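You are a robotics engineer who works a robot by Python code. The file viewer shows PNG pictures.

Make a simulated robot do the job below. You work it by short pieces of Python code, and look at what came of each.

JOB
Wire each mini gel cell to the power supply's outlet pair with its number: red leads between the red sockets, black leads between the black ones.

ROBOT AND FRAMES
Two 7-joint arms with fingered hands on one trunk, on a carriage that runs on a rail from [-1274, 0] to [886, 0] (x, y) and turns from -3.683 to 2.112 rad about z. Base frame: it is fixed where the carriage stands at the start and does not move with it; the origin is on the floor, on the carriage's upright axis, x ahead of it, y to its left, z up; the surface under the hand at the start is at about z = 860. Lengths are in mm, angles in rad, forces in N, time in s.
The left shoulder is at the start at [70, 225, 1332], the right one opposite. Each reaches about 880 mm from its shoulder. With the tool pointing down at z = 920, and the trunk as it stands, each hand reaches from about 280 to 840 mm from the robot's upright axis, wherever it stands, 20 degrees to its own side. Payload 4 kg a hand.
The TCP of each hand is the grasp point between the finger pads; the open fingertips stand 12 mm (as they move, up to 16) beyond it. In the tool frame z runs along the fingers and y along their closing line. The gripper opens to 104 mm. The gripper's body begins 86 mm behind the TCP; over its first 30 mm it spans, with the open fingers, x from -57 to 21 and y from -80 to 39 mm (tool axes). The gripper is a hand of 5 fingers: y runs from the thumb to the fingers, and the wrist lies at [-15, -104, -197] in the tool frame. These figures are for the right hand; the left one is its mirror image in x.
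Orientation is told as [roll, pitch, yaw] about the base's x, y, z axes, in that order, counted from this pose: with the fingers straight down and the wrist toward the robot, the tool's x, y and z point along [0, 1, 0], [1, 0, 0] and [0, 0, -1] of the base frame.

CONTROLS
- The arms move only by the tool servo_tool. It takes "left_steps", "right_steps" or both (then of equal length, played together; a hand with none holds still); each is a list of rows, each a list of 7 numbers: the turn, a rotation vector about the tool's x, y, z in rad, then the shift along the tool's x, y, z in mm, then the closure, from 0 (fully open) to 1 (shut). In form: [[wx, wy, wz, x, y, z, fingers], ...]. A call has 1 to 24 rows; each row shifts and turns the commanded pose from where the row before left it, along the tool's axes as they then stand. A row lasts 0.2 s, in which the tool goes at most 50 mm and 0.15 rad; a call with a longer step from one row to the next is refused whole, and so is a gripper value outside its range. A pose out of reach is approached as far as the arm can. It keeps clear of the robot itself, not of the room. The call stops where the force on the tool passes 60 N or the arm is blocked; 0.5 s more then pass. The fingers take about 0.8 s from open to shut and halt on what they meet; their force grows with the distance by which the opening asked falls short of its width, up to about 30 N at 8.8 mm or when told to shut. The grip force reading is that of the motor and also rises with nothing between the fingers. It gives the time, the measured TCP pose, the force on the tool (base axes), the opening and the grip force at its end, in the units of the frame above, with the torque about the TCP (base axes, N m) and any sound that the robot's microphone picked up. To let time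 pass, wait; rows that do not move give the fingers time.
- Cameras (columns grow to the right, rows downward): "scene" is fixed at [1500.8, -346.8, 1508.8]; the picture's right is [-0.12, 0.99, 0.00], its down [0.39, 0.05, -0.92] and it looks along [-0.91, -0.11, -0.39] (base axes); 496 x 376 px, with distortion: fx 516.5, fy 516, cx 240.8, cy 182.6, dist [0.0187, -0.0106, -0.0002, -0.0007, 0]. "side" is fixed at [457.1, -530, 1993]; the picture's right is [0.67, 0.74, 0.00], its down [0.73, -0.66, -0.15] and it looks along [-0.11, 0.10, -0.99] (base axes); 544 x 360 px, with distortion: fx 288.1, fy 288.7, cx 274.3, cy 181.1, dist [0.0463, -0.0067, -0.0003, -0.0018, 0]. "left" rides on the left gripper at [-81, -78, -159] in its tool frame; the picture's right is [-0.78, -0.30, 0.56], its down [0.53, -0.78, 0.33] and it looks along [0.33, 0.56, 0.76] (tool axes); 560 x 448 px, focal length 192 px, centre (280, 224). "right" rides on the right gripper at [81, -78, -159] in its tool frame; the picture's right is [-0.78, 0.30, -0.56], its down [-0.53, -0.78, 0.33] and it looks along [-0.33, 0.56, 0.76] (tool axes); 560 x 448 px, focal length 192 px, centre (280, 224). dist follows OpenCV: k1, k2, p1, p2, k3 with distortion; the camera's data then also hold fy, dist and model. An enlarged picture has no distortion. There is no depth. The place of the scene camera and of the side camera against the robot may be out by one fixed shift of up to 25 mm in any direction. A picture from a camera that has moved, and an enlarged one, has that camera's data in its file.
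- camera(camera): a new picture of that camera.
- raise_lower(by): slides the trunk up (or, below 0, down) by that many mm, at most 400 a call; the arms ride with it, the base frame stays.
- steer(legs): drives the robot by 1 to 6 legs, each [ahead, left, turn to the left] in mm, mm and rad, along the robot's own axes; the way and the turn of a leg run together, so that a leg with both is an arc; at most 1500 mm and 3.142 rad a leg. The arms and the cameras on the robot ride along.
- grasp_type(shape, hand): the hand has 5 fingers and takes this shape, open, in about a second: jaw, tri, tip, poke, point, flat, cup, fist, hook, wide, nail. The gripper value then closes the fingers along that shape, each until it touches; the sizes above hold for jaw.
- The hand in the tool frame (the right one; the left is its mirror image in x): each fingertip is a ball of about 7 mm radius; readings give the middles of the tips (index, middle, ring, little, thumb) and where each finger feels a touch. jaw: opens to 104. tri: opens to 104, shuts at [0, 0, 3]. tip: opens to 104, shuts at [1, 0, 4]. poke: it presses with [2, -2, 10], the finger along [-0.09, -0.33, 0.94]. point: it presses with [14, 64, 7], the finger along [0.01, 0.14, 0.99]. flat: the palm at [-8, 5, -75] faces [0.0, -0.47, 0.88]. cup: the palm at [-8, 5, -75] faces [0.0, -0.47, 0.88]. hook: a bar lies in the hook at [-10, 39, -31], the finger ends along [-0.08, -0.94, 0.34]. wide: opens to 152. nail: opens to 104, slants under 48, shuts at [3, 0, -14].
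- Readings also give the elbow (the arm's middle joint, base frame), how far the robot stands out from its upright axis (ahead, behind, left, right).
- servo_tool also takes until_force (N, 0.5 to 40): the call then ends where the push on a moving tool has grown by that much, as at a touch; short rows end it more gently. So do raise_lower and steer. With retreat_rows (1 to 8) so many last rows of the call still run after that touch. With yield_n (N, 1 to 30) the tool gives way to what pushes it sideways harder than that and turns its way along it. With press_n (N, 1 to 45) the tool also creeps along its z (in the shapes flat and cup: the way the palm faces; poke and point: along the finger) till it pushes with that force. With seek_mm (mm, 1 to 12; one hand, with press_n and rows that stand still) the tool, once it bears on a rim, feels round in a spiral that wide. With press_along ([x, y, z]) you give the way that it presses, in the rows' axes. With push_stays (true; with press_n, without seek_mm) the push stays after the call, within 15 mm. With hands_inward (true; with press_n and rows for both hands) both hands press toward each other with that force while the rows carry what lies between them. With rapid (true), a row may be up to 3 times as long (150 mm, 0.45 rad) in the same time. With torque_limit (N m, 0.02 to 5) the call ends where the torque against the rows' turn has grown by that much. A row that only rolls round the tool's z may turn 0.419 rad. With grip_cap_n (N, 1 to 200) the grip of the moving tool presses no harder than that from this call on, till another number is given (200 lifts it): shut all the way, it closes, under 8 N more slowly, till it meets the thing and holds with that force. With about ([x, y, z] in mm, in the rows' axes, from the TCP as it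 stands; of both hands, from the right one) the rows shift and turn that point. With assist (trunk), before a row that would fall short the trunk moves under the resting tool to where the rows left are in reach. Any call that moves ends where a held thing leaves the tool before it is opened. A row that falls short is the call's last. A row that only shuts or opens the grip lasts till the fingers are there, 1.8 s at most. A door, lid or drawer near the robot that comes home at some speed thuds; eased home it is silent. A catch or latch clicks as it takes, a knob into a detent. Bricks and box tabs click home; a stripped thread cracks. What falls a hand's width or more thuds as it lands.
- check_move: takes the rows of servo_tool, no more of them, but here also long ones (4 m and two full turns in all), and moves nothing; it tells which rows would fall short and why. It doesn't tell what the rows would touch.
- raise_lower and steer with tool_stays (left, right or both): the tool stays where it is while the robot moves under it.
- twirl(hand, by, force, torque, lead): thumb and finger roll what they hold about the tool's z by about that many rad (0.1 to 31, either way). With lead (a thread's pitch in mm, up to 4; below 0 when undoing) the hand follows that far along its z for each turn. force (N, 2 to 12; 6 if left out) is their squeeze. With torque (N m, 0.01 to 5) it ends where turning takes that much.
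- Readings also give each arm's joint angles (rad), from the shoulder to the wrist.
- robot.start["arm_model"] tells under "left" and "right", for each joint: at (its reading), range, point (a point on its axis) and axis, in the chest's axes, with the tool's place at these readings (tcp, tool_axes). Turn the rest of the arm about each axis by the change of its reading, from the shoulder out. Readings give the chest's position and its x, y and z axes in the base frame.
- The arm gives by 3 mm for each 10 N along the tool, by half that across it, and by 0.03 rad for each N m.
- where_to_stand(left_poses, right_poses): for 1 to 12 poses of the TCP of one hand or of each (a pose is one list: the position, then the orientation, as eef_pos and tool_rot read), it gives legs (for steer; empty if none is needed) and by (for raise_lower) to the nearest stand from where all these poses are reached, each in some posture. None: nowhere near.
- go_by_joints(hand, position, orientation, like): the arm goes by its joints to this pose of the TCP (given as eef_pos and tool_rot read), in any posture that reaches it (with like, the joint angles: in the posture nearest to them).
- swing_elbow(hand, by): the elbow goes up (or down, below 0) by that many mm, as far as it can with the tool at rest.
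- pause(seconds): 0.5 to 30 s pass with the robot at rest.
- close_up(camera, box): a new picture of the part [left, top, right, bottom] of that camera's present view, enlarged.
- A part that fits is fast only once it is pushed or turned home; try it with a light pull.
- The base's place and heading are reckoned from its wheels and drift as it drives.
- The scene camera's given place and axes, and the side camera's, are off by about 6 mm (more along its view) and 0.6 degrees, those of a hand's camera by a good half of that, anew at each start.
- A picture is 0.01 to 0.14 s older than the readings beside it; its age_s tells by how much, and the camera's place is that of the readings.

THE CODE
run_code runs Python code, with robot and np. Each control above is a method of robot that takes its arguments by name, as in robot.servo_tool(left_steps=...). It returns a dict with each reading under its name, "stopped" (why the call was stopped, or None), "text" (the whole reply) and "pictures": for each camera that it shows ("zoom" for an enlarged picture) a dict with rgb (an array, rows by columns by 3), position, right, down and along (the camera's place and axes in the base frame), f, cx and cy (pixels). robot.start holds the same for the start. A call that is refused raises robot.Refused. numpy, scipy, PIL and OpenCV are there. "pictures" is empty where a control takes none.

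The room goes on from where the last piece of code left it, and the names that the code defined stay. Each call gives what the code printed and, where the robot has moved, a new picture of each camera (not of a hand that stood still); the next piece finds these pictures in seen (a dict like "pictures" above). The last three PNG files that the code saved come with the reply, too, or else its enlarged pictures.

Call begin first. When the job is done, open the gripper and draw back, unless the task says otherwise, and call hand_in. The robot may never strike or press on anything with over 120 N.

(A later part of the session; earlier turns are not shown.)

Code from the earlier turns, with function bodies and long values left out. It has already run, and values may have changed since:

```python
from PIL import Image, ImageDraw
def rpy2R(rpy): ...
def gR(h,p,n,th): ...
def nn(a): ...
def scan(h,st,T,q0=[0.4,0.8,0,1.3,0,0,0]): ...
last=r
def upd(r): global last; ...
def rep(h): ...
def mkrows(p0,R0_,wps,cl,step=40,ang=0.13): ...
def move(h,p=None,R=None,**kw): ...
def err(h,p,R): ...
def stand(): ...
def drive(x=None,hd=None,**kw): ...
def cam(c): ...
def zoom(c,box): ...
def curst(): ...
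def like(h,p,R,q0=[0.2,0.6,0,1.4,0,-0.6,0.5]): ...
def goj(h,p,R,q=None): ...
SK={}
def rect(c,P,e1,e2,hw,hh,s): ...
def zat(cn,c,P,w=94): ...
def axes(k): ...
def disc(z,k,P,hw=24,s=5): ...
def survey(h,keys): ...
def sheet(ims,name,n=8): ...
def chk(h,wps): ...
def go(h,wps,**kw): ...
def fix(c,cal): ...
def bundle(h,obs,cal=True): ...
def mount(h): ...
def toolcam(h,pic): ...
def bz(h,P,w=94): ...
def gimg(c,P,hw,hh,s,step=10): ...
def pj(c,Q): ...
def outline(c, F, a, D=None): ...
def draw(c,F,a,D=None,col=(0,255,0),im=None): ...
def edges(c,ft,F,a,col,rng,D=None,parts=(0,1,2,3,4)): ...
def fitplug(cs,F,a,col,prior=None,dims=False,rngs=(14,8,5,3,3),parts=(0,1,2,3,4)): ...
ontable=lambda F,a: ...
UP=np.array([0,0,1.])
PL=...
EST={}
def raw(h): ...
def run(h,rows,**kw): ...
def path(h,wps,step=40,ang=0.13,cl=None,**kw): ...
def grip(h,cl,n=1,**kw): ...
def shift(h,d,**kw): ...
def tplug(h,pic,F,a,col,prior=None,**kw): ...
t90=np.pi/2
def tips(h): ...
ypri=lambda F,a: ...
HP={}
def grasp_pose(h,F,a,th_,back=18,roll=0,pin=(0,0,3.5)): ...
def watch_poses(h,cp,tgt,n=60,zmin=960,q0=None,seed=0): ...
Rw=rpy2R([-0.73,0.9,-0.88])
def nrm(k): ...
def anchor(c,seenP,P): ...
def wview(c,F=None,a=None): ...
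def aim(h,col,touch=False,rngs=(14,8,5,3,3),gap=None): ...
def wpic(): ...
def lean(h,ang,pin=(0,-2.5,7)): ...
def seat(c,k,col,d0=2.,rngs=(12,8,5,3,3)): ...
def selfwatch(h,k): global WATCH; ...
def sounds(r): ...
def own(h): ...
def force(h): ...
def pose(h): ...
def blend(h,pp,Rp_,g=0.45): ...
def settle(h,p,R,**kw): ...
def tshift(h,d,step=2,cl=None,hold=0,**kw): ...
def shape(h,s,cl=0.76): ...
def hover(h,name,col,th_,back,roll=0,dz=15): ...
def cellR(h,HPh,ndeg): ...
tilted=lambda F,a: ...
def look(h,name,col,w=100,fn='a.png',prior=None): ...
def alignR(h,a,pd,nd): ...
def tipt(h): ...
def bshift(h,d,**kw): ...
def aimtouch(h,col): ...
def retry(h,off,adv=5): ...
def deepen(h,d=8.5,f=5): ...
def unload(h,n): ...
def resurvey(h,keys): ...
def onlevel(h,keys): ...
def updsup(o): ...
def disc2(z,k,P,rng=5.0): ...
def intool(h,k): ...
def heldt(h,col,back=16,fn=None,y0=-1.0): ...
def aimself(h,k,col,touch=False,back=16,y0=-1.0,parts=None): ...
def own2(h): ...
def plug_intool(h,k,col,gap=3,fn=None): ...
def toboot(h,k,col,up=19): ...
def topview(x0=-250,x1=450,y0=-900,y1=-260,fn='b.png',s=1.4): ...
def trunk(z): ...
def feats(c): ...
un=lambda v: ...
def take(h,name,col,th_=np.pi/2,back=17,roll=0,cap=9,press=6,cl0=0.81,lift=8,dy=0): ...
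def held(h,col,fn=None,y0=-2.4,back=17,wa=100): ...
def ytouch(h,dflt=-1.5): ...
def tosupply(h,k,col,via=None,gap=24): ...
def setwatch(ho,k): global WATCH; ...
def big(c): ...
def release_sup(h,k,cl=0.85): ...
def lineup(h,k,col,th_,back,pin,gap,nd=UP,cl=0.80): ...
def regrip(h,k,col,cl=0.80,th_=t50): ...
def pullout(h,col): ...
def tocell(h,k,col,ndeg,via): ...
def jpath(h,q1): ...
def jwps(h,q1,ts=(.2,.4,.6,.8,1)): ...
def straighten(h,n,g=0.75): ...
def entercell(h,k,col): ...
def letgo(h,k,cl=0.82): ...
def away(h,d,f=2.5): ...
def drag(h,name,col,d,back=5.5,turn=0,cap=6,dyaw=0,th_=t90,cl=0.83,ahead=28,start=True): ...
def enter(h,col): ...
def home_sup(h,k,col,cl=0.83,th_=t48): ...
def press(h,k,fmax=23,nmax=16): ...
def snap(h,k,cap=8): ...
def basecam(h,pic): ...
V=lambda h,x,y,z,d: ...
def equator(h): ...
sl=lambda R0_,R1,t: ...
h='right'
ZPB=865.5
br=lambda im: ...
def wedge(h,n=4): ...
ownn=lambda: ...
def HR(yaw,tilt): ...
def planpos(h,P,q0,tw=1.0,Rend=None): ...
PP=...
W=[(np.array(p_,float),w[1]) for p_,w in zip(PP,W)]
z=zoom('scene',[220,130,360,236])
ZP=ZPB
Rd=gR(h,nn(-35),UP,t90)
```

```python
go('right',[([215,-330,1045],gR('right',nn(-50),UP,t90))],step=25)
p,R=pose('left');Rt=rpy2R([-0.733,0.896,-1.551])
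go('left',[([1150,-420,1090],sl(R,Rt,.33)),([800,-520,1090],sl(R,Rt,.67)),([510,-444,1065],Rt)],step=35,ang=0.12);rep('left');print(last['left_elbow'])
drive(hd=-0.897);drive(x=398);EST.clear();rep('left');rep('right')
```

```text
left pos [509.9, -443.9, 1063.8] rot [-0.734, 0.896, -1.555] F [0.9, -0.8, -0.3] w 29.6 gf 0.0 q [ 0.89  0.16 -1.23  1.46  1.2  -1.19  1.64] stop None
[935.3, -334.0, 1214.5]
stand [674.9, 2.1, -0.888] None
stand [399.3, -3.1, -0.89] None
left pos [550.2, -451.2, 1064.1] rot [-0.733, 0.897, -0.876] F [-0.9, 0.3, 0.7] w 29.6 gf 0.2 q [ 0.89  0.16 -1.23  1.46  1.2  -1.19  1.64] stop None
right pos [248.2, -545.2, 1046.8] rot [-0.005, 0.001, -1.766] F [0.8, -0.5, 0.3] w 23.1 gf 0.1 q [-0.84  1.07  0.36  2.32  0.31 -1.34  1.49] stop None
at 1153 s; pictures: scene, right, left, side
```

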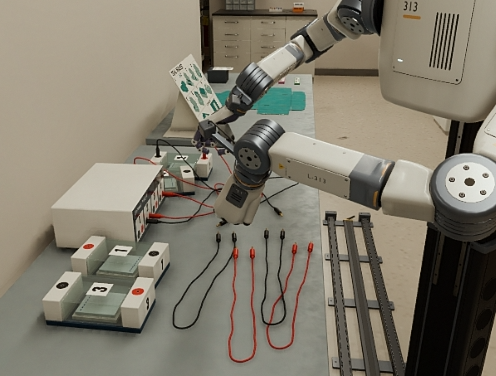

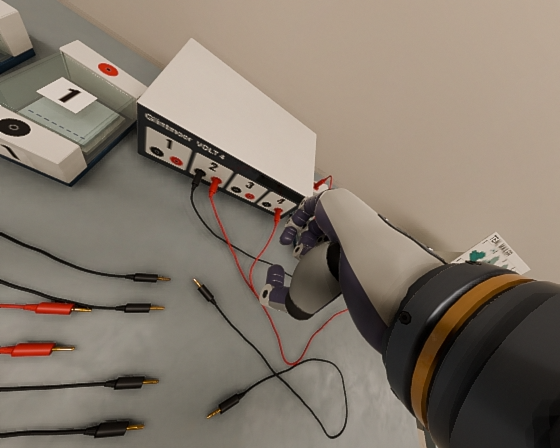

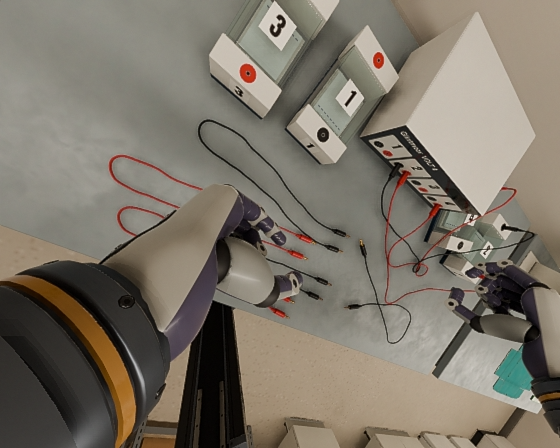

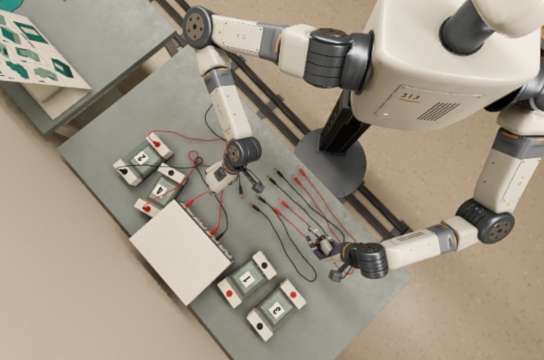

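```python
h='right';trunk(1412)
go('left',[([535,-455,965],Rw)],step=20);rep('left')
go(h,[([250,-520,965],gR(h,nn(-45),UP,t90))],step=20);rep(h)
o=onlevel(h,['s1k','s1r','s3k','s3r','s4k','c4k'])
go(h,[([230,-500,945],gR(h,nn(-34),UP,t90))],step=20)
o2=onlevel(h,['s1k','s1r','s3k','s3r','s4k','c4k'])
look(h,'H1','k')
```

```text
trunk [401.2, -0.5, 1415.1] None
left pos [533.2, -453.6, 964.4] rot [-0.733, 0.902, -0.881] F [-1.0, -0.3, 0.0] w 29.6 gf 0.0 q [ 0.77  0.08 -1.26  1.23  1.15 -1.05  1.48] stop None
right pos [249.1, -520.0, 965.9] rot [-0.002, 0.002, -2.359] F [0.1, -0.6, -0.2] w 23.1 gf 0.1 q [-0.42  0.84 -0.09  2.15  0.1  -1.75  1.91] stop None
['s1k:9.8', 's1r:9.8', 's3k:9.8', 's3r:9.8', 's4k:9.7', 'c4k:11.3']
s1k [-0.52 -1.47  0.  ]
s1r [-0.6  -1.54  0.  ]
s3k [-1.43 -1.84  0.  ]
s3r [-1.53 -1.86  0.  ]
s4k [-1.52 -1.69  0.  ]
c4k [-2.01  0.3   0.  ]
['s1k:9.8', 's1r:9.9', 's3k:9.8', 's3r:9.8', 's4k:9.8', 'c4k:11.3']
s1k [ 0.49 -2.39  0.  ]
s1r [ 0.45 -2.5   0.  ]
s3k [-0.15 -3.16  0.  ]
s3r [-0.26 -3.13  0.  ]
s4k [-0.26 -2.88  0.  ]
c4k [-0.61 -0.74  0.  ]
H1 [ 274.64 -526.36  865.5 ] [ 83.11 -55.61   0.01] (82, 0.6042001033637789)
at 1158 s; pictures: scene, right, left, side, a.png
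```

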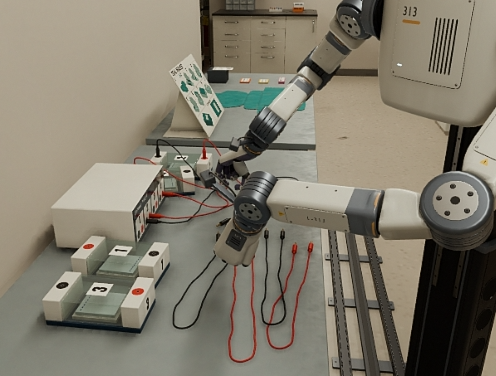

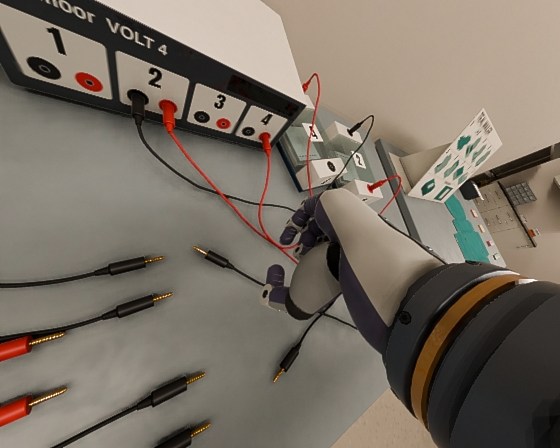

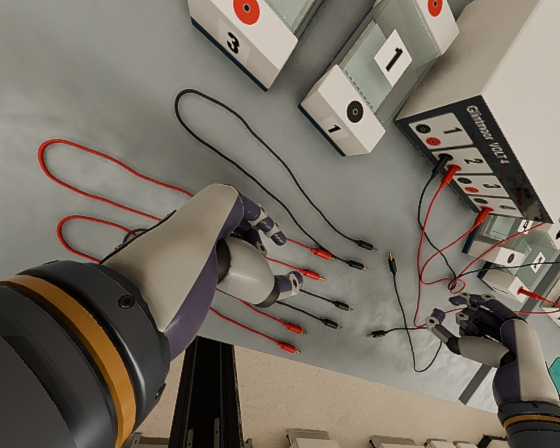

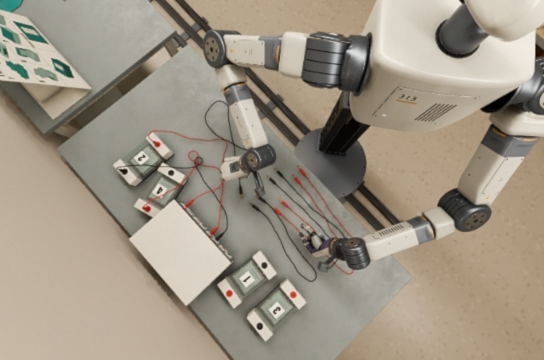

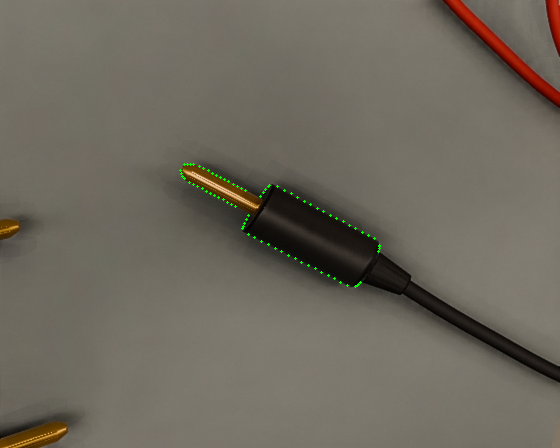

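```python
om={k:(o[k]+o2[k])/2 for k in o};updsup(om);SK['c4k']=SK['c4k']+om['c4k']
SX=lambda h:1 if h=='right' else -1
def nbox(h): return [222,200,326,283] if h=='right' else [234,200,338,283]
def held(h,col,fn=None,y0=-2.4,back=17,wa=100):
    Ft,at=HP[h];nail=last[h+'_shape']=='nail';zd=zoom(h,nbox(h) if nail else [215,205,309,280] if h=='right' else [251,205,345,280])
    z0=-13.3 if nail else 6.3
    pri=lambda F,a:[((F-a*back)[1]-y0)*8,((F-a*back)[2]-z0)*3,a[1]*wa,a[2]*20]
    (Ft,at,_,q),c=tplug(h,zd,Ft,at,col,prior=pri,rngs=(20,12,8,5,3,3),parts=(0,1,2,3,4) if nail else (0,1,2,4));HP[h]=(Ft,at)
    print('held F',Ft,'a',at*100,'tip',Ft+18*at,q);im=draw(c,Ft,at)
    if fn: Image.fromarray(im).save(fn)
    return im
def taken(h,name,col,back=18,cl0=0.79,dy=0,lift=14,relook=True):
    sx=SX(h);pg,Rg=grasp_pose(h,*PL[name],t90,back=back,pin=(3,dy,-14))
    go(h,[(pg+[0,0,50],Rg)],step=20,cl=cl0);settle(h,pg+[0,0,20],Rg,step=8)
    if relook:
        look(h,name,col);pg,Rg=grasp_pose(h,*PL[name],t90,back=back,pin=(3,dy,-14))
    settle(h,pg+[0,0,14],Rg,step=5)
    r=move(h,pg+[0,0,-5],Rg,step=1.4,until_force=2.5);rep(h);ims=[zoom(h,nbox(h))['rgb']]
    r=run(h,[[0,0,0,0,0,0,cl0]]*3,press_n=3);tips(h)
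    if raw(h)[0][2]>ZP-9: rep(h);Image.fromarray(ims[0]).save('b.png');raise RuntimeError('tips not on bench')
    r=run(h,[[0,0,0,0,0,0,1.0]]*3,press_n=3,grip_cap_n=5);rep(h);tips(h)
    HP[h]=(np.array([(back+3)*sx,-1.3,-13.5]),np.array([1.*sx,0,0]))
    r=shift(h,[0,0,lift],step=7);rep(h);tips(h)
    if r['stopped']: raise RuntimeError('lost')
    ims.append(held(h,col,y0=ytouch(h),back=back));sheet(ims,'b.png',2)
taken(h,'H1','k')
```

```text
{'s1k': [414.3, -705.7, 901.0], 's1r': [384.4, -706.3, 900.7], 's2k': [344.5, -707.7, 898.9], 's2r': [314.3, -708.1, 899.0], 's3k': [274.2, -708.8, 899.0], 's3r': [244.2, -709.2, 899.1], 's4k': [203.9, -709.8, 899.2], 's4r': [173.7, -710.3, 899.1]}
H1 [ 273.63 -526.08  865.5 ] [ 82.69 -56.24  -0.11] (76, 0.7307157934338433)
STOPPED stopped in row 12 (right hand): the force on the tool changed by as much as was asked; the commanded pose now lies on the row's line, as far along as the tool got
right pos [256.7, -515.4, 853.0] rot [-0.003, 0.0, -2.169] F [-0.4, -0.5, 2.1] w 22.0 gf 0.0 q [-0.39  0.75 -0.28  1.86 -0.1  -1.38  1.88] stop stopped in row 12 (right hand): the force on the tool changed by as much as was asked; the commanded pose now lies on the row's line, as far along as the tool got
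  tips [2.1, 18.8, -14.2] [-9.4, -4.0, -47.3] [4.4, -19.2, -14.9] touch [[6.1, 14.1, -6.2], None, None, None, None]
right pos [255.2, -513.4, 853.3] rot [-0.004, 0.001, -2.169] F [-0.17, -0.5, 1.87] w 9.2 gf 4.2 q [-0.4   0.75 -0.28  1.86 -0.1  -1.38  1.88] stop None
  tips [3.4, 9.5, -15.1] [-8.5, -4.3, -53.1] [2.4, -13.0, -15.8] touch [[5.2, 6.3, -12.6], None, None, None, [2.9, -6.6, -15.5]]
right pos [258.0, -513.3, 865.6] rot [-0.004, 0.001, -2.169] F [-0.4, -0.2, -0.2] w 8.9 gf 5.2 q [-0.41  0.76 -0.26  1.9  -0.08 -1.41  1.87] stop None
  tips [3.9, 9.1, -14.0] [-8.5, -3.0, -56.8] [3.2, -12.9, -15.7] touch [[2.8, 5.4, -14.0], None, None, None, [3.6, -7.0, -13.9]]
held F [ 20.86  -0.59 -12.04] a [99.77 -1.34  6.64] tip [ 38.82  -0.83 -10.85] (74, 0.4984364386111251)
at 1167 s; pictures: scene, right, side, a.png, b.png
```

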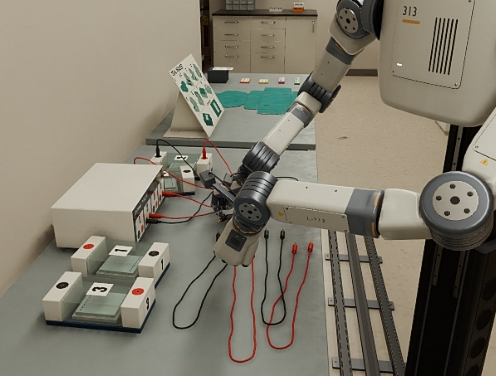

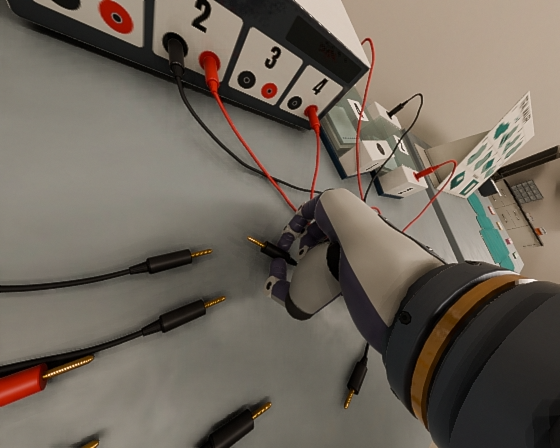

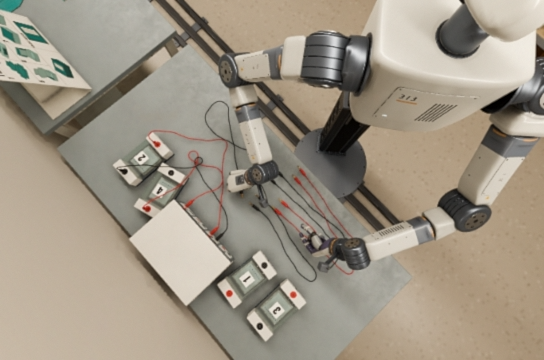

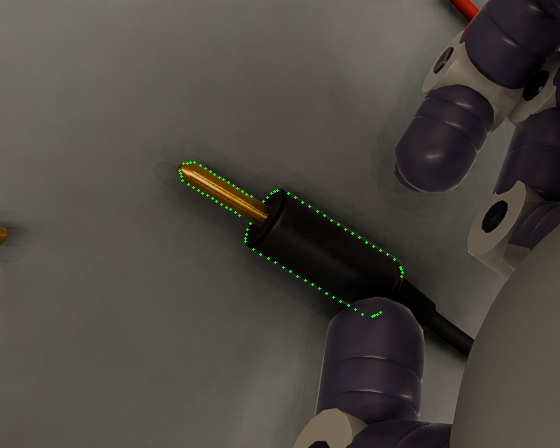

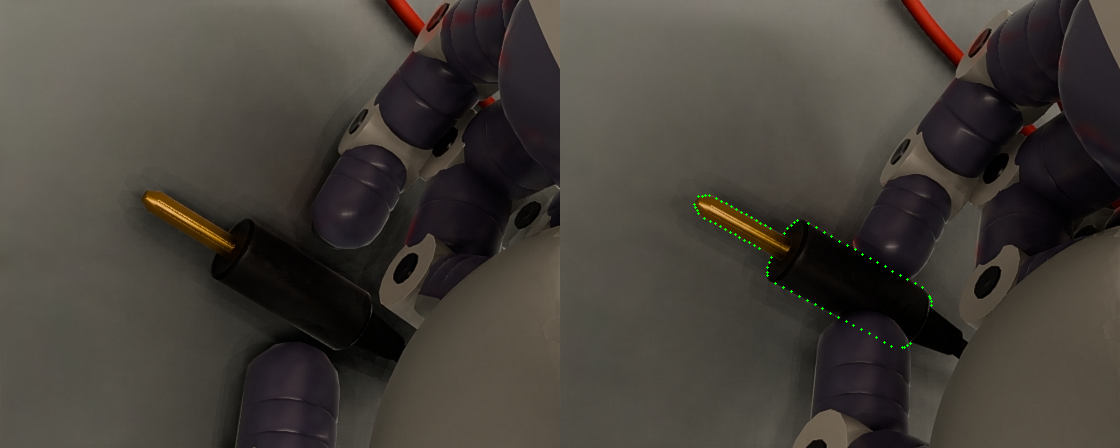

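```python
setwatch('left','s3r')
im=tosupply(h,'s3r','k',via=[V(h,285,-560,905,-50),V(h,255,-595,903,-82)],gap=26)
sheet([im[:448,56:504],wview(wpic())],'a.png',2)
```

```text
disc off [4.15 0.   2.17] 9.76 90
right pos [240.9, -645.1, 888.1] rot [0.034, 0.003, 3.137] F [0.1, -0.4, -1.1] w 8.9 gf 5.2 q [ 0.15  0.53 -0.04  1.33 -0.03 -1.83  2.12] stop None
  tips [3.9, 9.1, -14.0] [-8.5, -3.0, -56.8] [2.9, -13.7, -16.2] touch [[3.0, 5.5, -14.6], None, None, None, [3.3, -7.2, -13.8]]
held F [ 21.06  -1.13 -12.71] a [99.87 -3.65  3.47] tip [ 39.04  -1.79 -12.08] (68, 0.2256350699040091)
at 1172 s; pictures: scene, right, side, w.png, a.png
```

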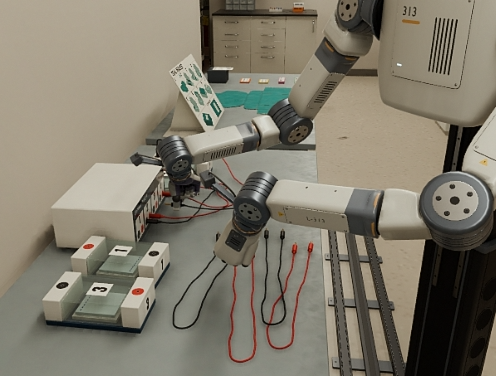

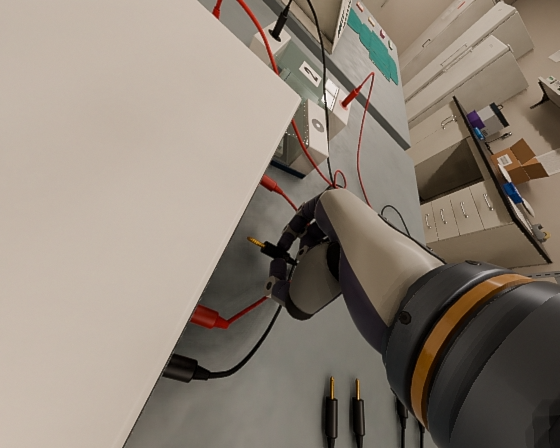

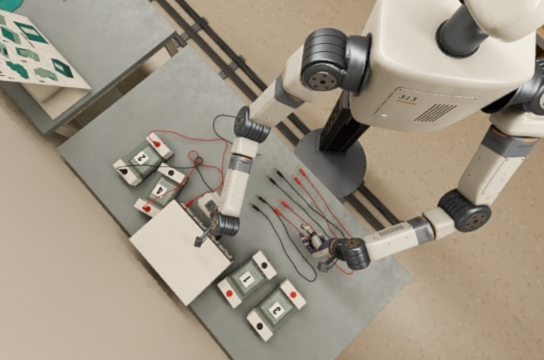

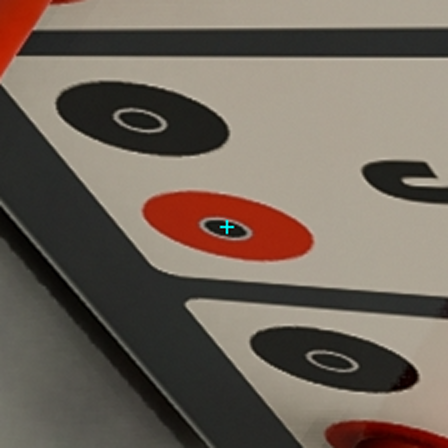

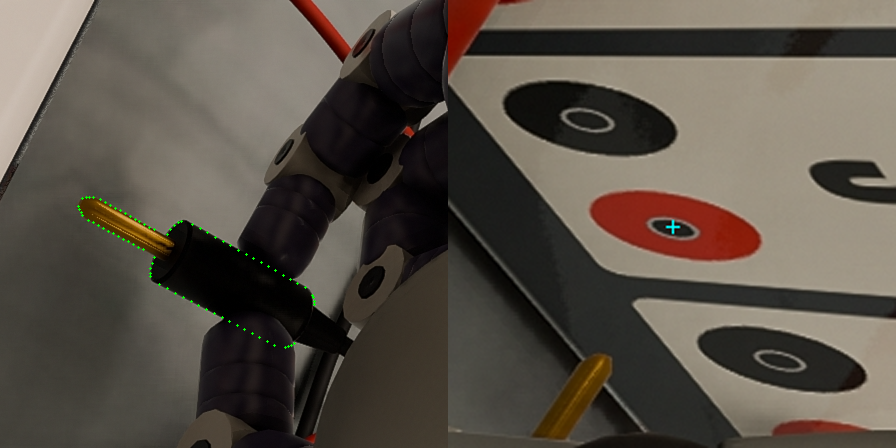

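```python
dep,off=enter(h,'k');tips(h)
```

```text
tip-socket [ 1.36 23.12  2.84] kin [-0.24 25.67  1.77] a [  2.48 -99.96   1.25] (34, 0.1823569955810947)
tip-socket [-0.01  5.98  0.19] kin [-0.84  7.63 -0.08] a [  2.48 -99.95   2.01] (28, 0.18750327899220573)
right pos [242.1, -675.5, 886.3] rot [0.037, 0.006, 3.137] F [0.2, -1.2, 1.2] w 8.3 gf 5.4 q [ 0.25  0.55 -0.07  1.19 -0.02 -1.77  2.1 ] stop stopped in row 15 (right hand): the force on the tool changed by as much as was asked; the commanded pose now lies on the row's line, as far along as the tool got
tip depth by reading 4.9
  tips [3.9, 9.1, -14.0] [-8.5, -3.0, -56.8] [2.9, -13.7, -16.2] touch [[2.4, 3.9, -12.4], None, None, None, [2.4, -5.9, -13.5]]
at 1176 s; pictures: scene, right, side, a.png
```

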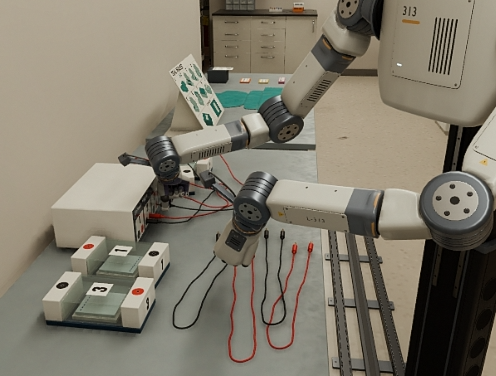

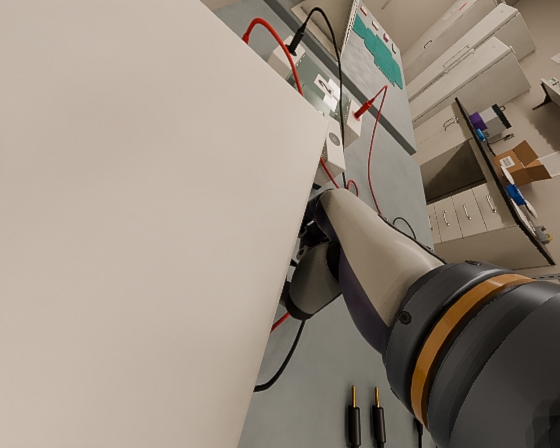

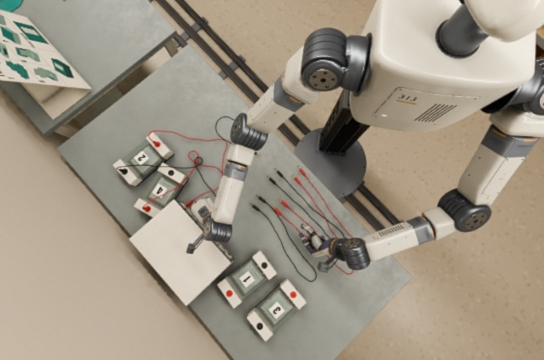

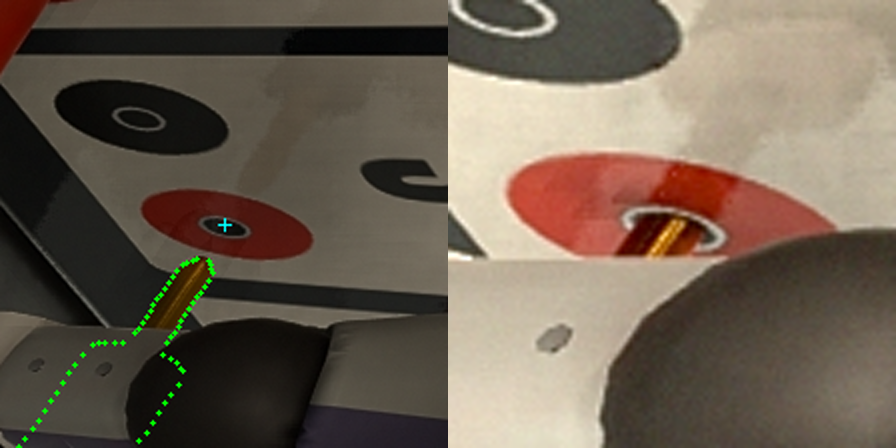

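```python
deepen(h,5,3.5);release_sup(h,'s3r',cl=0.81)
regrip(h,'s3r','k');equator(h)
```

```text
right pos [242.3, -678.7, 886.1] rot [0.035, 0.004, 3.141] F [0.69, 2.25, 0.63] w 8.3 gf 5.3 q [ 0.27  0.55 -0.07  1.17 -0.02 -1.76  2.1 ] stop None
  tips [3.9, 9.1, -14.0] [-8.5, -3.0, -56.8] [2.9, -13.7, -16.2] touch [[2.7, 4.1, -12.5], None, None, None, [1.2, -6.8, -12.1]]
right pos [242.5, -678.6, 886.3] rot [0.035, 0.004, 3.139] F [0.04, 0.23, 0.21] w 19.9 gf 0.1 q [ 0.26  0.55 -0.07  1.17 -0.02 -1.76  2.1 ] stop None
socket in tool [10.39 -1.2  31.3 ] kin [12.4  -1.31 32.89] r 10.32 80
plug in tool F [ 0.55 -0.99 23.08] a(base) [  1.47 -99.99   0.09] (44, 0.4746937053730393) gap 12.8
socket in tool [21.51 -1.82 22.23] kin [24.16 -1.58 22.72] r 10.35 82
plug in tool F [11.66 -1.5  14.06] a(base) [  1.94 -99.98   0.3 ] (50, 1.0179842648827861) gap 12.8
rest [-1.22 -0.2   0.5 ]
socket in tool [23.03 -1.74 21.92] kin [25.29 -1.41 22.46] r 10.31 83
plug in tool F [13.18 -1.43 13.75] a(base) [  1.94 -99.98   0.3 ] (50, 0.9555819464603307) gap 12.8
rest [ 0.3  -0.13  0.19]
right pos [242.7, -675.3, 900.3] rot [0.699, 0.003, -3.141] F [0.6, -0.6, 0.3] w 20.8 gf 0.0 q [-0.07  0.5  -0.09  1.51 -0.42 -1.49  2.66] stop None
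right pos [242.5, -675.1, 900.3] rot [0.699, 0.003, -3.141] F [-0.21, 0.23, -0.1] w 7.2 gf 6.4 q [-0.07  0.5  -0.09  1.51 -0.42 -1.49  2.66] stop None
  tips [1.9, 9.2, 4.7] [-7.7, -2.7, -57.9] [-0.3, -13.1, 2.5] touch [[1.4, 4.5, 5.0], None, None, None, [1.2, -7.0, 2.0]]
plug above tips by 0.4
at 1194 s; pictures: scene, right, side, b.png, a.png
```

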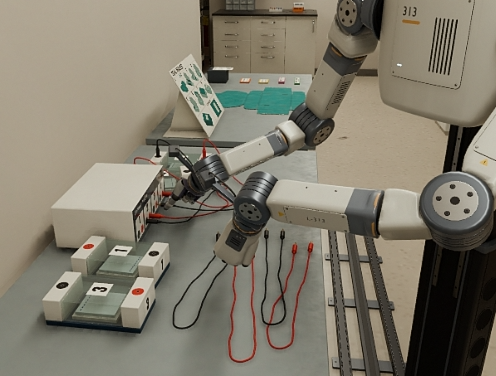

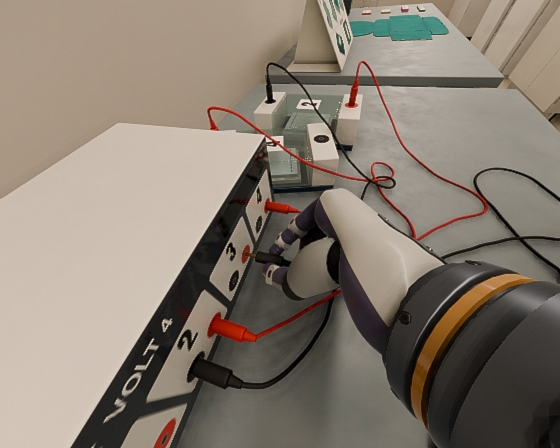

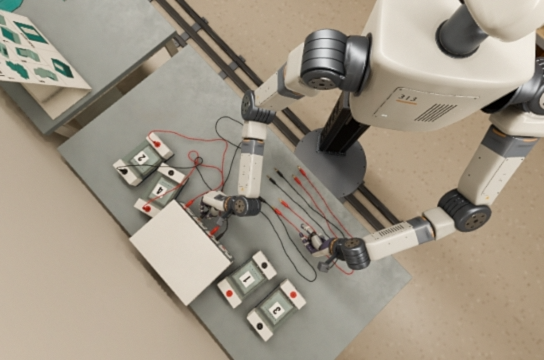

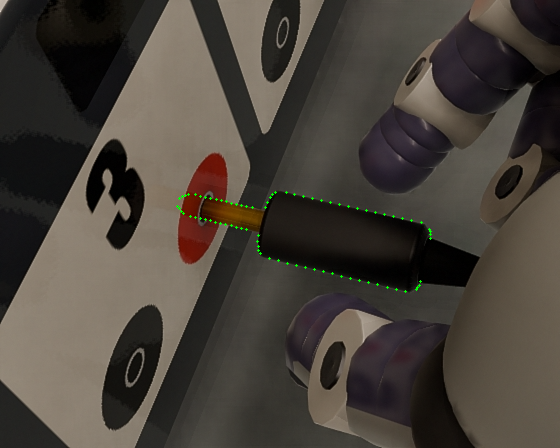

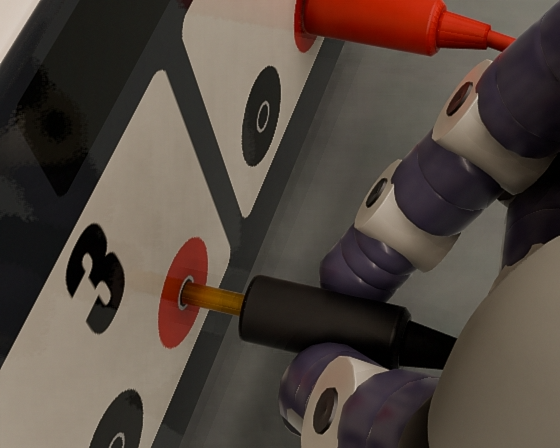

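```python
im=pullout(h,'k');Image.fromarray(im).save('a.png')
p,R=pose(h);go(h,[(p+[0,18,36],R)],step=8)
aE=HP[h][1];Rb=alignR(h,aE,-UP,nn(15));pb=np.array([130,-580,1015.])
q=like(h,pb,Rb,last['right_joint angles']);jpath(h,q)
q=like(h,pb,Rb);jpath(h,q)
print(chk(h,jwps(h,q))['text'].split('\n')[0])
```

```text
tips [4.5, 9.3, 4.8] [-7.8, -2.1, -59.4] [1.7, -11.7, 2.4] touch [[4.0, 5.1, 5.2], None, None, None, [1.6, -6.8, 1.9]]
right pos [242.8, -664.4, 900.2] rot [0.699, 0.004, -3.141] F [-0.2, 0.6, 0.3] w 6.3 gf 12.0 q [-0.09  0.49 -0.09  1.54 -0.43 -1.5   2.67] stop None
right pos [242.3, -646.8, 899.8] rot [0.699, 0.004, -3.141] F [-0.1, 0.1, 0.2] w 6.4 gf 11.9 q [-0.14  0.49 -0.1   1.58 -0.43 -1.52  2.7 ] stop None
  tips [2.6, 9.6, 4.8] [-7.8, -2.1, -59.4] [2.4, -11.7, 2.5] touch [[2.9, 5.1, 5.6], None, None, None, [1.8, -7.1, 1.7]]
held F [15.56 -1.96 12.98] a [82.4  -6.46 56.28] mid [ 2.38 -0.92  3.97] tip [30.4  -3.12 23.11] (70, 0.33307739265590647)
ik [ 0.05  1.48 -1.04  2.11 -0.04 -1.6   1.33] 0.0 0.41 elbow [  16. -418. 1365.]
  tcp [ 242. -629.  935.] cam [ 319. -589. 1109.] pin [ 0.04 -1.    0.05] elb [ 118. -268. 1115.]
  tcp [ 279. -643.  960.] cam [ 376. -589. 1120.] pin [ 0.4  -0.91 -0.11] elb [  90. -316. 1148.]
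  tcp [ 288. -637.  972.] cam [ 408. -566. 1108.] pin [ 0.61 -0.7  -0.37] elb [  66. -357. 1192.]
  tcp [ 263. -621.  978.] cam [ 402. -531. 1081.] pin [ 0.59 -0.45 -0.67] elb [  45. -389. 1244.]
  tcp [ 208. -602.  989.] cam [ 357. -494. 1054.] pin [ 0.36 -0.21 -0.91] elb [  28. -409. 1302.]
  tcp [ 130. -580. 1015.] cam [ 279. -458. 1043.] pin [ 0.  0. -1.] elb [  16. -418. 1365.]
ik [-0.47  0.2   0.45  2.1  -0.56 -1.11 -0.01] 0.0 0.41 elbow [ 124. -140. 1109.]
  tcp [ 242. -629.  935.] cam [ 319. -589. 1109.] pin [ 0.04 -1.    0.05] elb [ 118. -268. 1115.]
  tcp [ 247. -619.  935.] cam [ 345. -588. 1100.] pin [ 0.36 -0.91 -0.21] elb [ 119. -243. 1110.]
  tcp [ 237. -608.  942.] cam [ 361. -569. 1087.] pin [ 0.54 -0.7  -0.47] elb [ 120. -218. 1107.]
  tcp [ 211. -597.  956.] cam [ 357. -536. 1070.] pin [ 0.55 -0.43 -0.72] elb [ 122. -193. 1105.]
  tcp [ 174. -588.  980.] cam [ 330. -497. 1053.] pin [ 0.36 -0.18 -0.92] elb [ 123. -166. 1106.]
  tcp [ 130. -580. 1015.] cam [ 279. -458. 1043.] pin [-0. -0. -1.] elb [ 124. -140. 1109.]
every row is in reach
at 1201 s; pictures: scene, right, side, a.png
```

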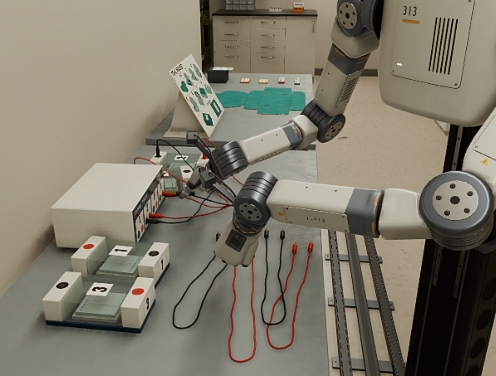

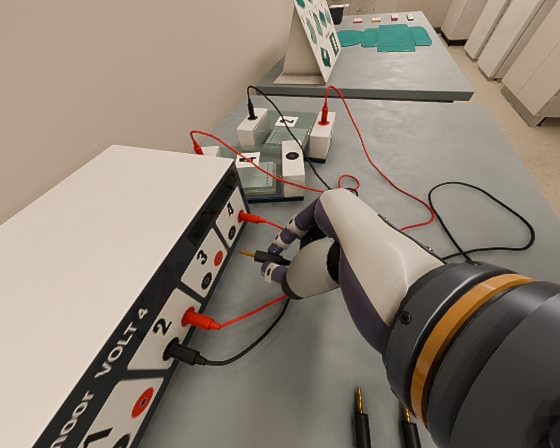

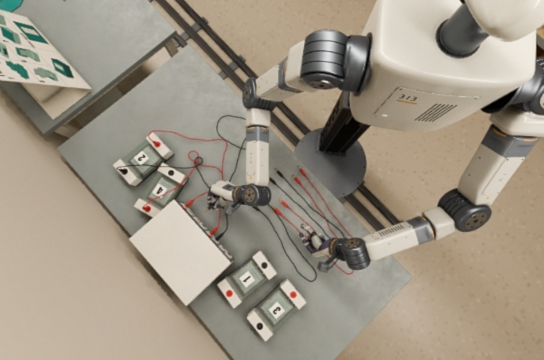

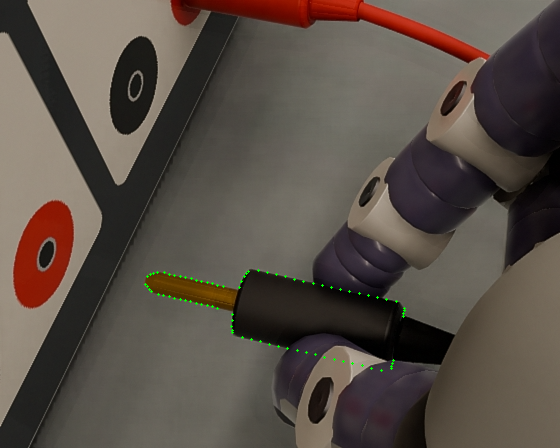

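```python
go(h,jwps(h,q),step=12,ang=0.07);rep(h);tips(h)
trunk(1365)
im=tocell(h,'c4k','k',60,[([75,-610,1015],alignR(h,aE,-UP,nn(45)))])
Image.fromarray(im).save('a.png');topview()
```

```text
right pos [130.2, -580.3, 1015.5] rot [-0.929, -0.038, -1.308] F [0.4, -0.6, -0.6] w 7.2 gf 12.3 q [-0.45  1.41 -0.48  2.1  -0.1  -1.59  1.22] stop None
  tips [1.2, 8.4, 3.3] [-7.8, -2.1, -59.4] [1.4, -13.3, 2.0] touch [[1.1, 3.1, 3.3], None, None, None, [1.3, -6.8, 2.0]]
trunk [401.3, 0.7, 1364.2] None
every row is in reach
right pos [44.2, -666.2, 983.2] rot [-0.925, -0.043, -0.524] F [0.0, -0.3, 0.2] w 6.4 gf 11.8 q [-0.64  1.87 -0.92  1.74 -0.99 -1.06  2.11] stop None
  tips [1.2, 8.4, 3.3] [-7.8, -2.1, -59.4] [-0.5, -12.6, 2.5] touch [[1.9, 4.2, 4.0], None, None, None, [0.4, -7.2, 2.9]]
held F [13.35 -2.49 13.1 ] a [80.46 -6.37 59.03] mid [ 0.48 -1.47  3.65] tip [27.83 -3.64 23.72] (70, 0.40304949995731854)
at 1215 s; pictures: scene, right, side, a.png, b.png
```

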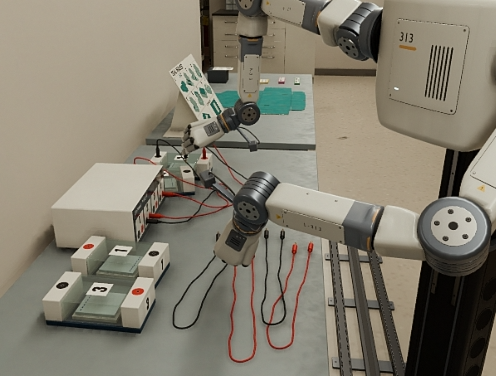

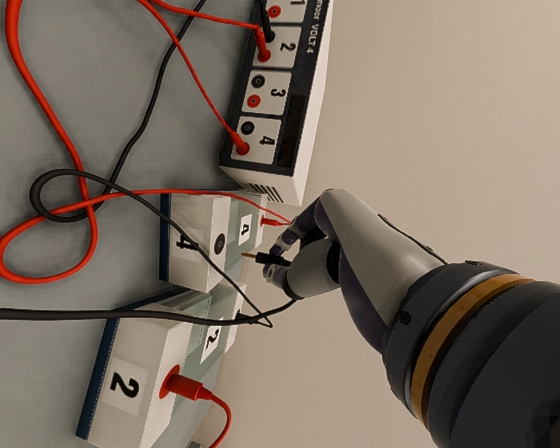

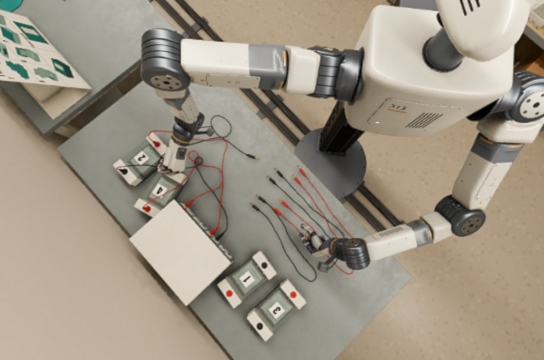

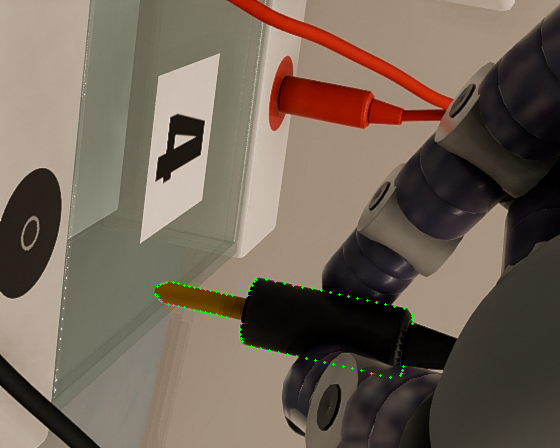

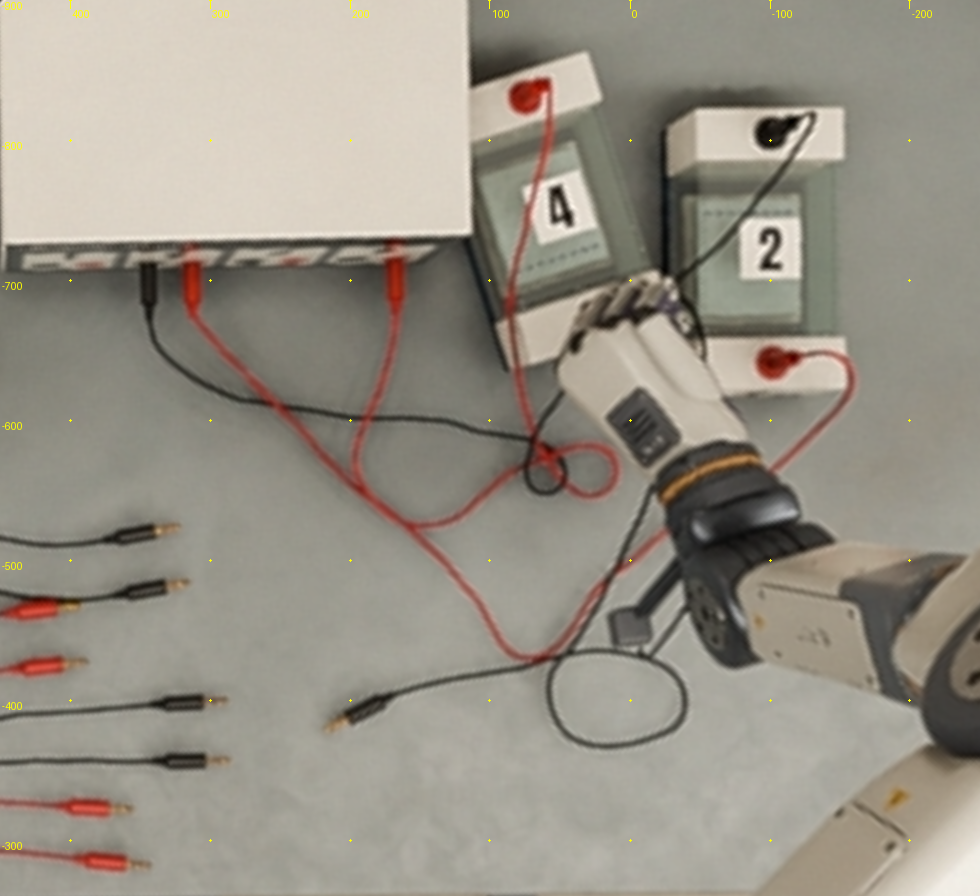

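```python
r,off=entercell(h,'c4k','k');tips(h)
```

```text
tip-socket [-4.87  0.19 25.97] kin [-1.42 -0.68 26.88] a [ -1.17   2.28 -99.97] (69, 0.37898267290499077) disc 12.12 90
tip-socket [0.49 0.23 6.01] kin [ 2.48 -0.62  7.1 ] a [ -0.87   1.86 -99.98] (68, 0.32302412876806846) disc 12.19 90
right pos [48.6, -665.8, 957.3] rot [-0.925, -0.043, -0.524] F [-0.6, 0.1, 0.5] w 6.9 gf 12.0 q [-0.63  1.78 -0.85  1.69 -1.01 -1.01  2.04] stop stopped in row 8 (right hand): the force on the tool changed by as much as was asked; the commanded pose now lies on the row's line, as far along as the tool got
tip depth by reading -1.3
tip-socket [ 0.72 -1.2   0.2 ] kin [ 2.89 -0.37  1.53] a [ -1.99   1.74 -99.97] (61, 0.36289102354967967) disc 12.08 85
  tips [1.2, 8.4, 3.3] [-7.8, -2.1, -59.4] [0.1, -11.8, 1.9] touch [[0.9, 4.0, 3.9], None, None, None, [0.1, -7.7, 2.0]]
at 1218 s; pictures: scene, right, side, a.png
```

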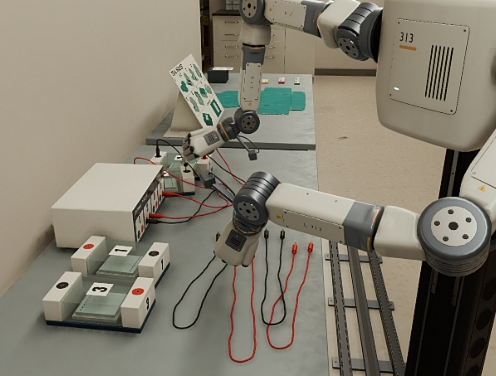

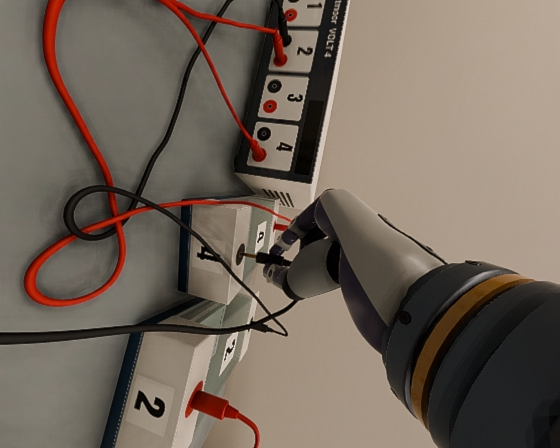

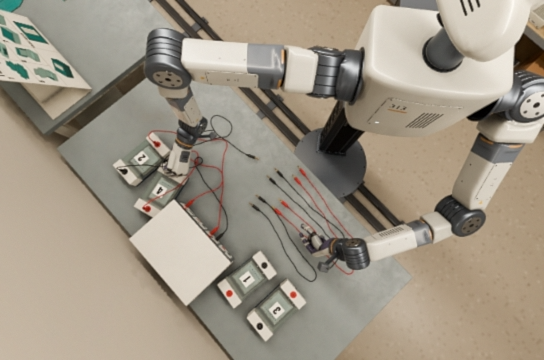

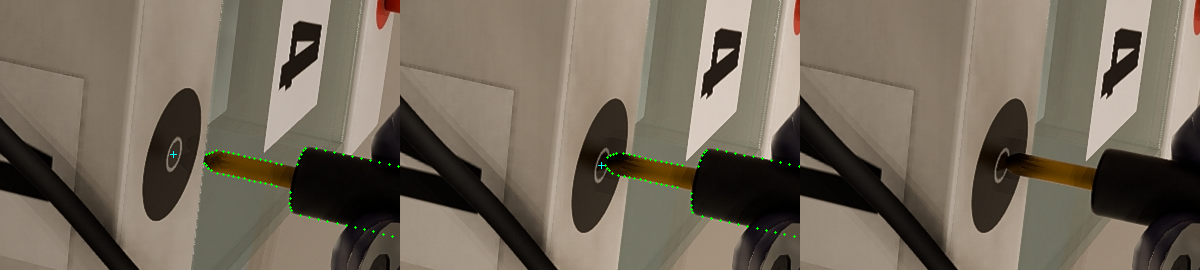

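```python
bshift(h,[0,0,1.5],step=1.5);bshift(h,-off,step=1.5,hold=2)
r=bshift(h,[0,0,-11],step=1,until_force=3);rep(h);tips(h);p,R=raw(h);print('depth',-(p+R@tipt(h)-SK['c4k'])[2])
Image.fromarray(own2(h)).save('a.png')
```

```text
right pos [48.4, -665.4, 952.8] rot [-0.923, -0.045, -0.523] F [-0.4, -0.2, 0.1] w 7.7 gf 11.6 q [-0.63  1.75 -0.85  1.67 -1.02 -1.    2.03] stop stopped in row 10 (right hand): the force on the tool changed by as much as was asked; the commanded pose now lies on the row's line, as far along as the tool got
  tips [1.2, 8.4, 3.3] [-7.8, -2.1, -59.4] [0.1, -11.9, 2.1] touch [[1.0, 4.4, 4.0], None, None, None, [1.2, -7.0, 2.5]]
depth 2.980589539824223
at 1222 s; pictures: scene, right, side, a.png
```

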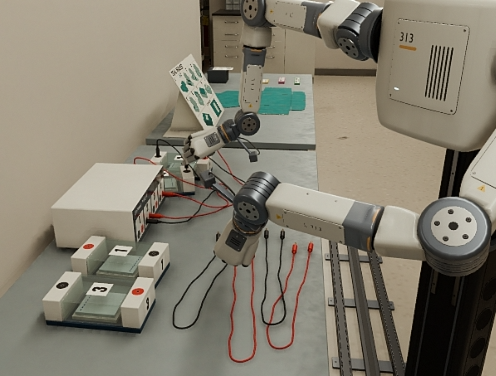

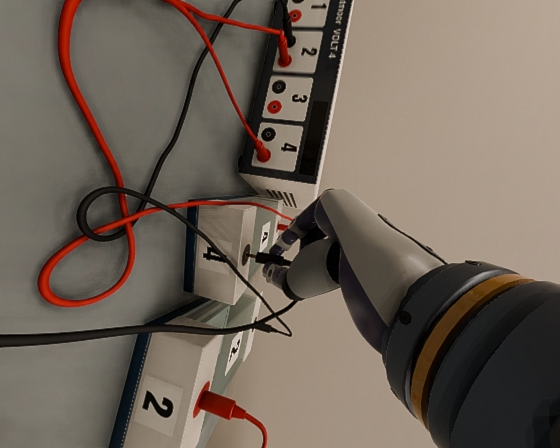

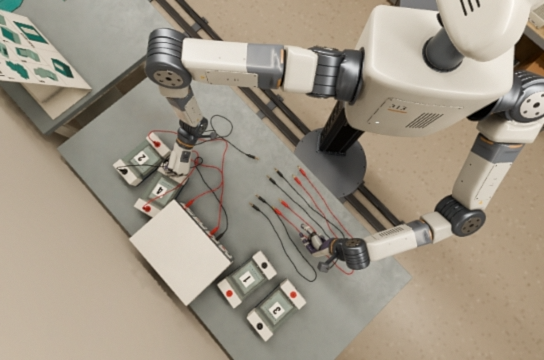

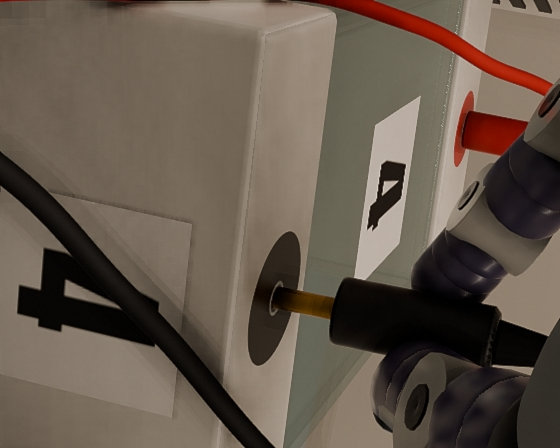

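```python
k='c4k';col='k'
bshift(h,[0,0,-6],step=1,until_force=4.5);rep(h);tips(h);p,R=raw(h);print('depth',-(p+R@tipt(h)-SK['c4k'])[2])
ok=toboot(h,k,col);print(ok)
if ok: ok=snap(h,k)
```

```text
right pos [48.9, -662.8, 948.0] rot [-0.923, -0.045, -0.523] F [-0.6, -0.4, 2.1] w 7.7 gf 12.5 q [-0.62  1.73 -0.84  1.66 -1.02 -0.99  2.01] stop None
  tips [1.2, 8.4, 3.3] [-7.8, -2.1, -59.4] [0.1, -11.9, 2.1] touch [[1.3, 4.2, 4.0], None, None, None, [-0.4, -6.5, 1.3]]
depth 7.780589539824177
socket in tool [33.66 -4.85 29.71] kin [34.59 -6.51 31.43] r 12.19 85
plug in tool F [28.13 -4.74 25.61] a(base) [  1.76  -0.75 -99.98] (50, 0.3840881759615351) gap 6.9
to boot [-1.64 -2.84  1.49]
socket in tool [34.71 -0.86 27.97] kin [35.62 -3.27 29.3 ] r 12.21 85
plug in tool F [29.14 -0.81 23.8 ] a(base) [  2.04  -0.98 -99.97] (50, 0.29129299472179826) gap 7.0
to boot [-0.61  0.93 -0.36]
socket in tool [35.35 -2.12 28.02] kin [36.47 -4.47 29.83] r 12.2 85
plug in tool F [29.83 -2.07 23.92] a(base) [  2.21  -0.99 -99.97] (50, 0.37578039981423744) gap 6.9
to boot [ 0.06 -0.4  -0.22]
right pos [46.0, -666.1, 967.0] rot [-0.923, -0.042, -0.523] F [-0.4, -0.2, -0.5] w 18.0 gf 0.0 q [-0.62  1.8  -0.89  1.7  -1.01 -1.03  2.06] stop None
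True
right pos [46.0, -666.1, 967.0] rot [-0.923, -0.042, -0.523] F [-0.08, 0.14, 0.31] w 0.0 gf 8.0 q [-0.62  1.8  -0.89  1.7  -1.01 -1.03  2.06] stop None
  tips [1.4, 3.4, 3.8] [-9.0, -2.8, -54.2] [-0.2, -6.7, 3.4] touch None
  F [-0.19  0.14  2.74] ht 43.1 ([5.8, 3.2, 6.8], None) []
  F [-0.31 -0.06  4.13] ht 41.5 ([6.2, 3.7, 7.7], [4.2, -4.3, 6.1]) []
  F [-0.85  0.26  7.8 ] ht 39.7 ([4.9, 3.3, 6.8], [4.0, -4.2, 5.9]) []
  F [-0.88 -0.14 10.91] ht 39.9 ([5.1, 2.8, 5.7], [4.3, -4.9, 6.0]) []
  F [-1.1   0.21 11.64] ht 38.5 ([4.6, 2.9, 7.0], [4.3, -5.1, 6.4]) []
  F [-0.39  0.41 13.42] ht 37.3 ([4.9, 3.6, 6.2], [4.3, -5.1, 6.6]) []
  F [-1.05  0.24  9.08] ht 36.1 ([5.3, 2.5, 6.3], [4.1, -4.6, 6.0]) ['heard: snap']
  tips [1.4, 3.4, 3.8] [-8.9, -1.4, -58.0] [-0.8, -6.8, 3.5] touch [[5.3, 2.5, 6.3], None, None, None, [4.1, -4.6, 6.0]]
SNAP
at 1242 s; pictures: scene, right, side, b.png, a.png
```

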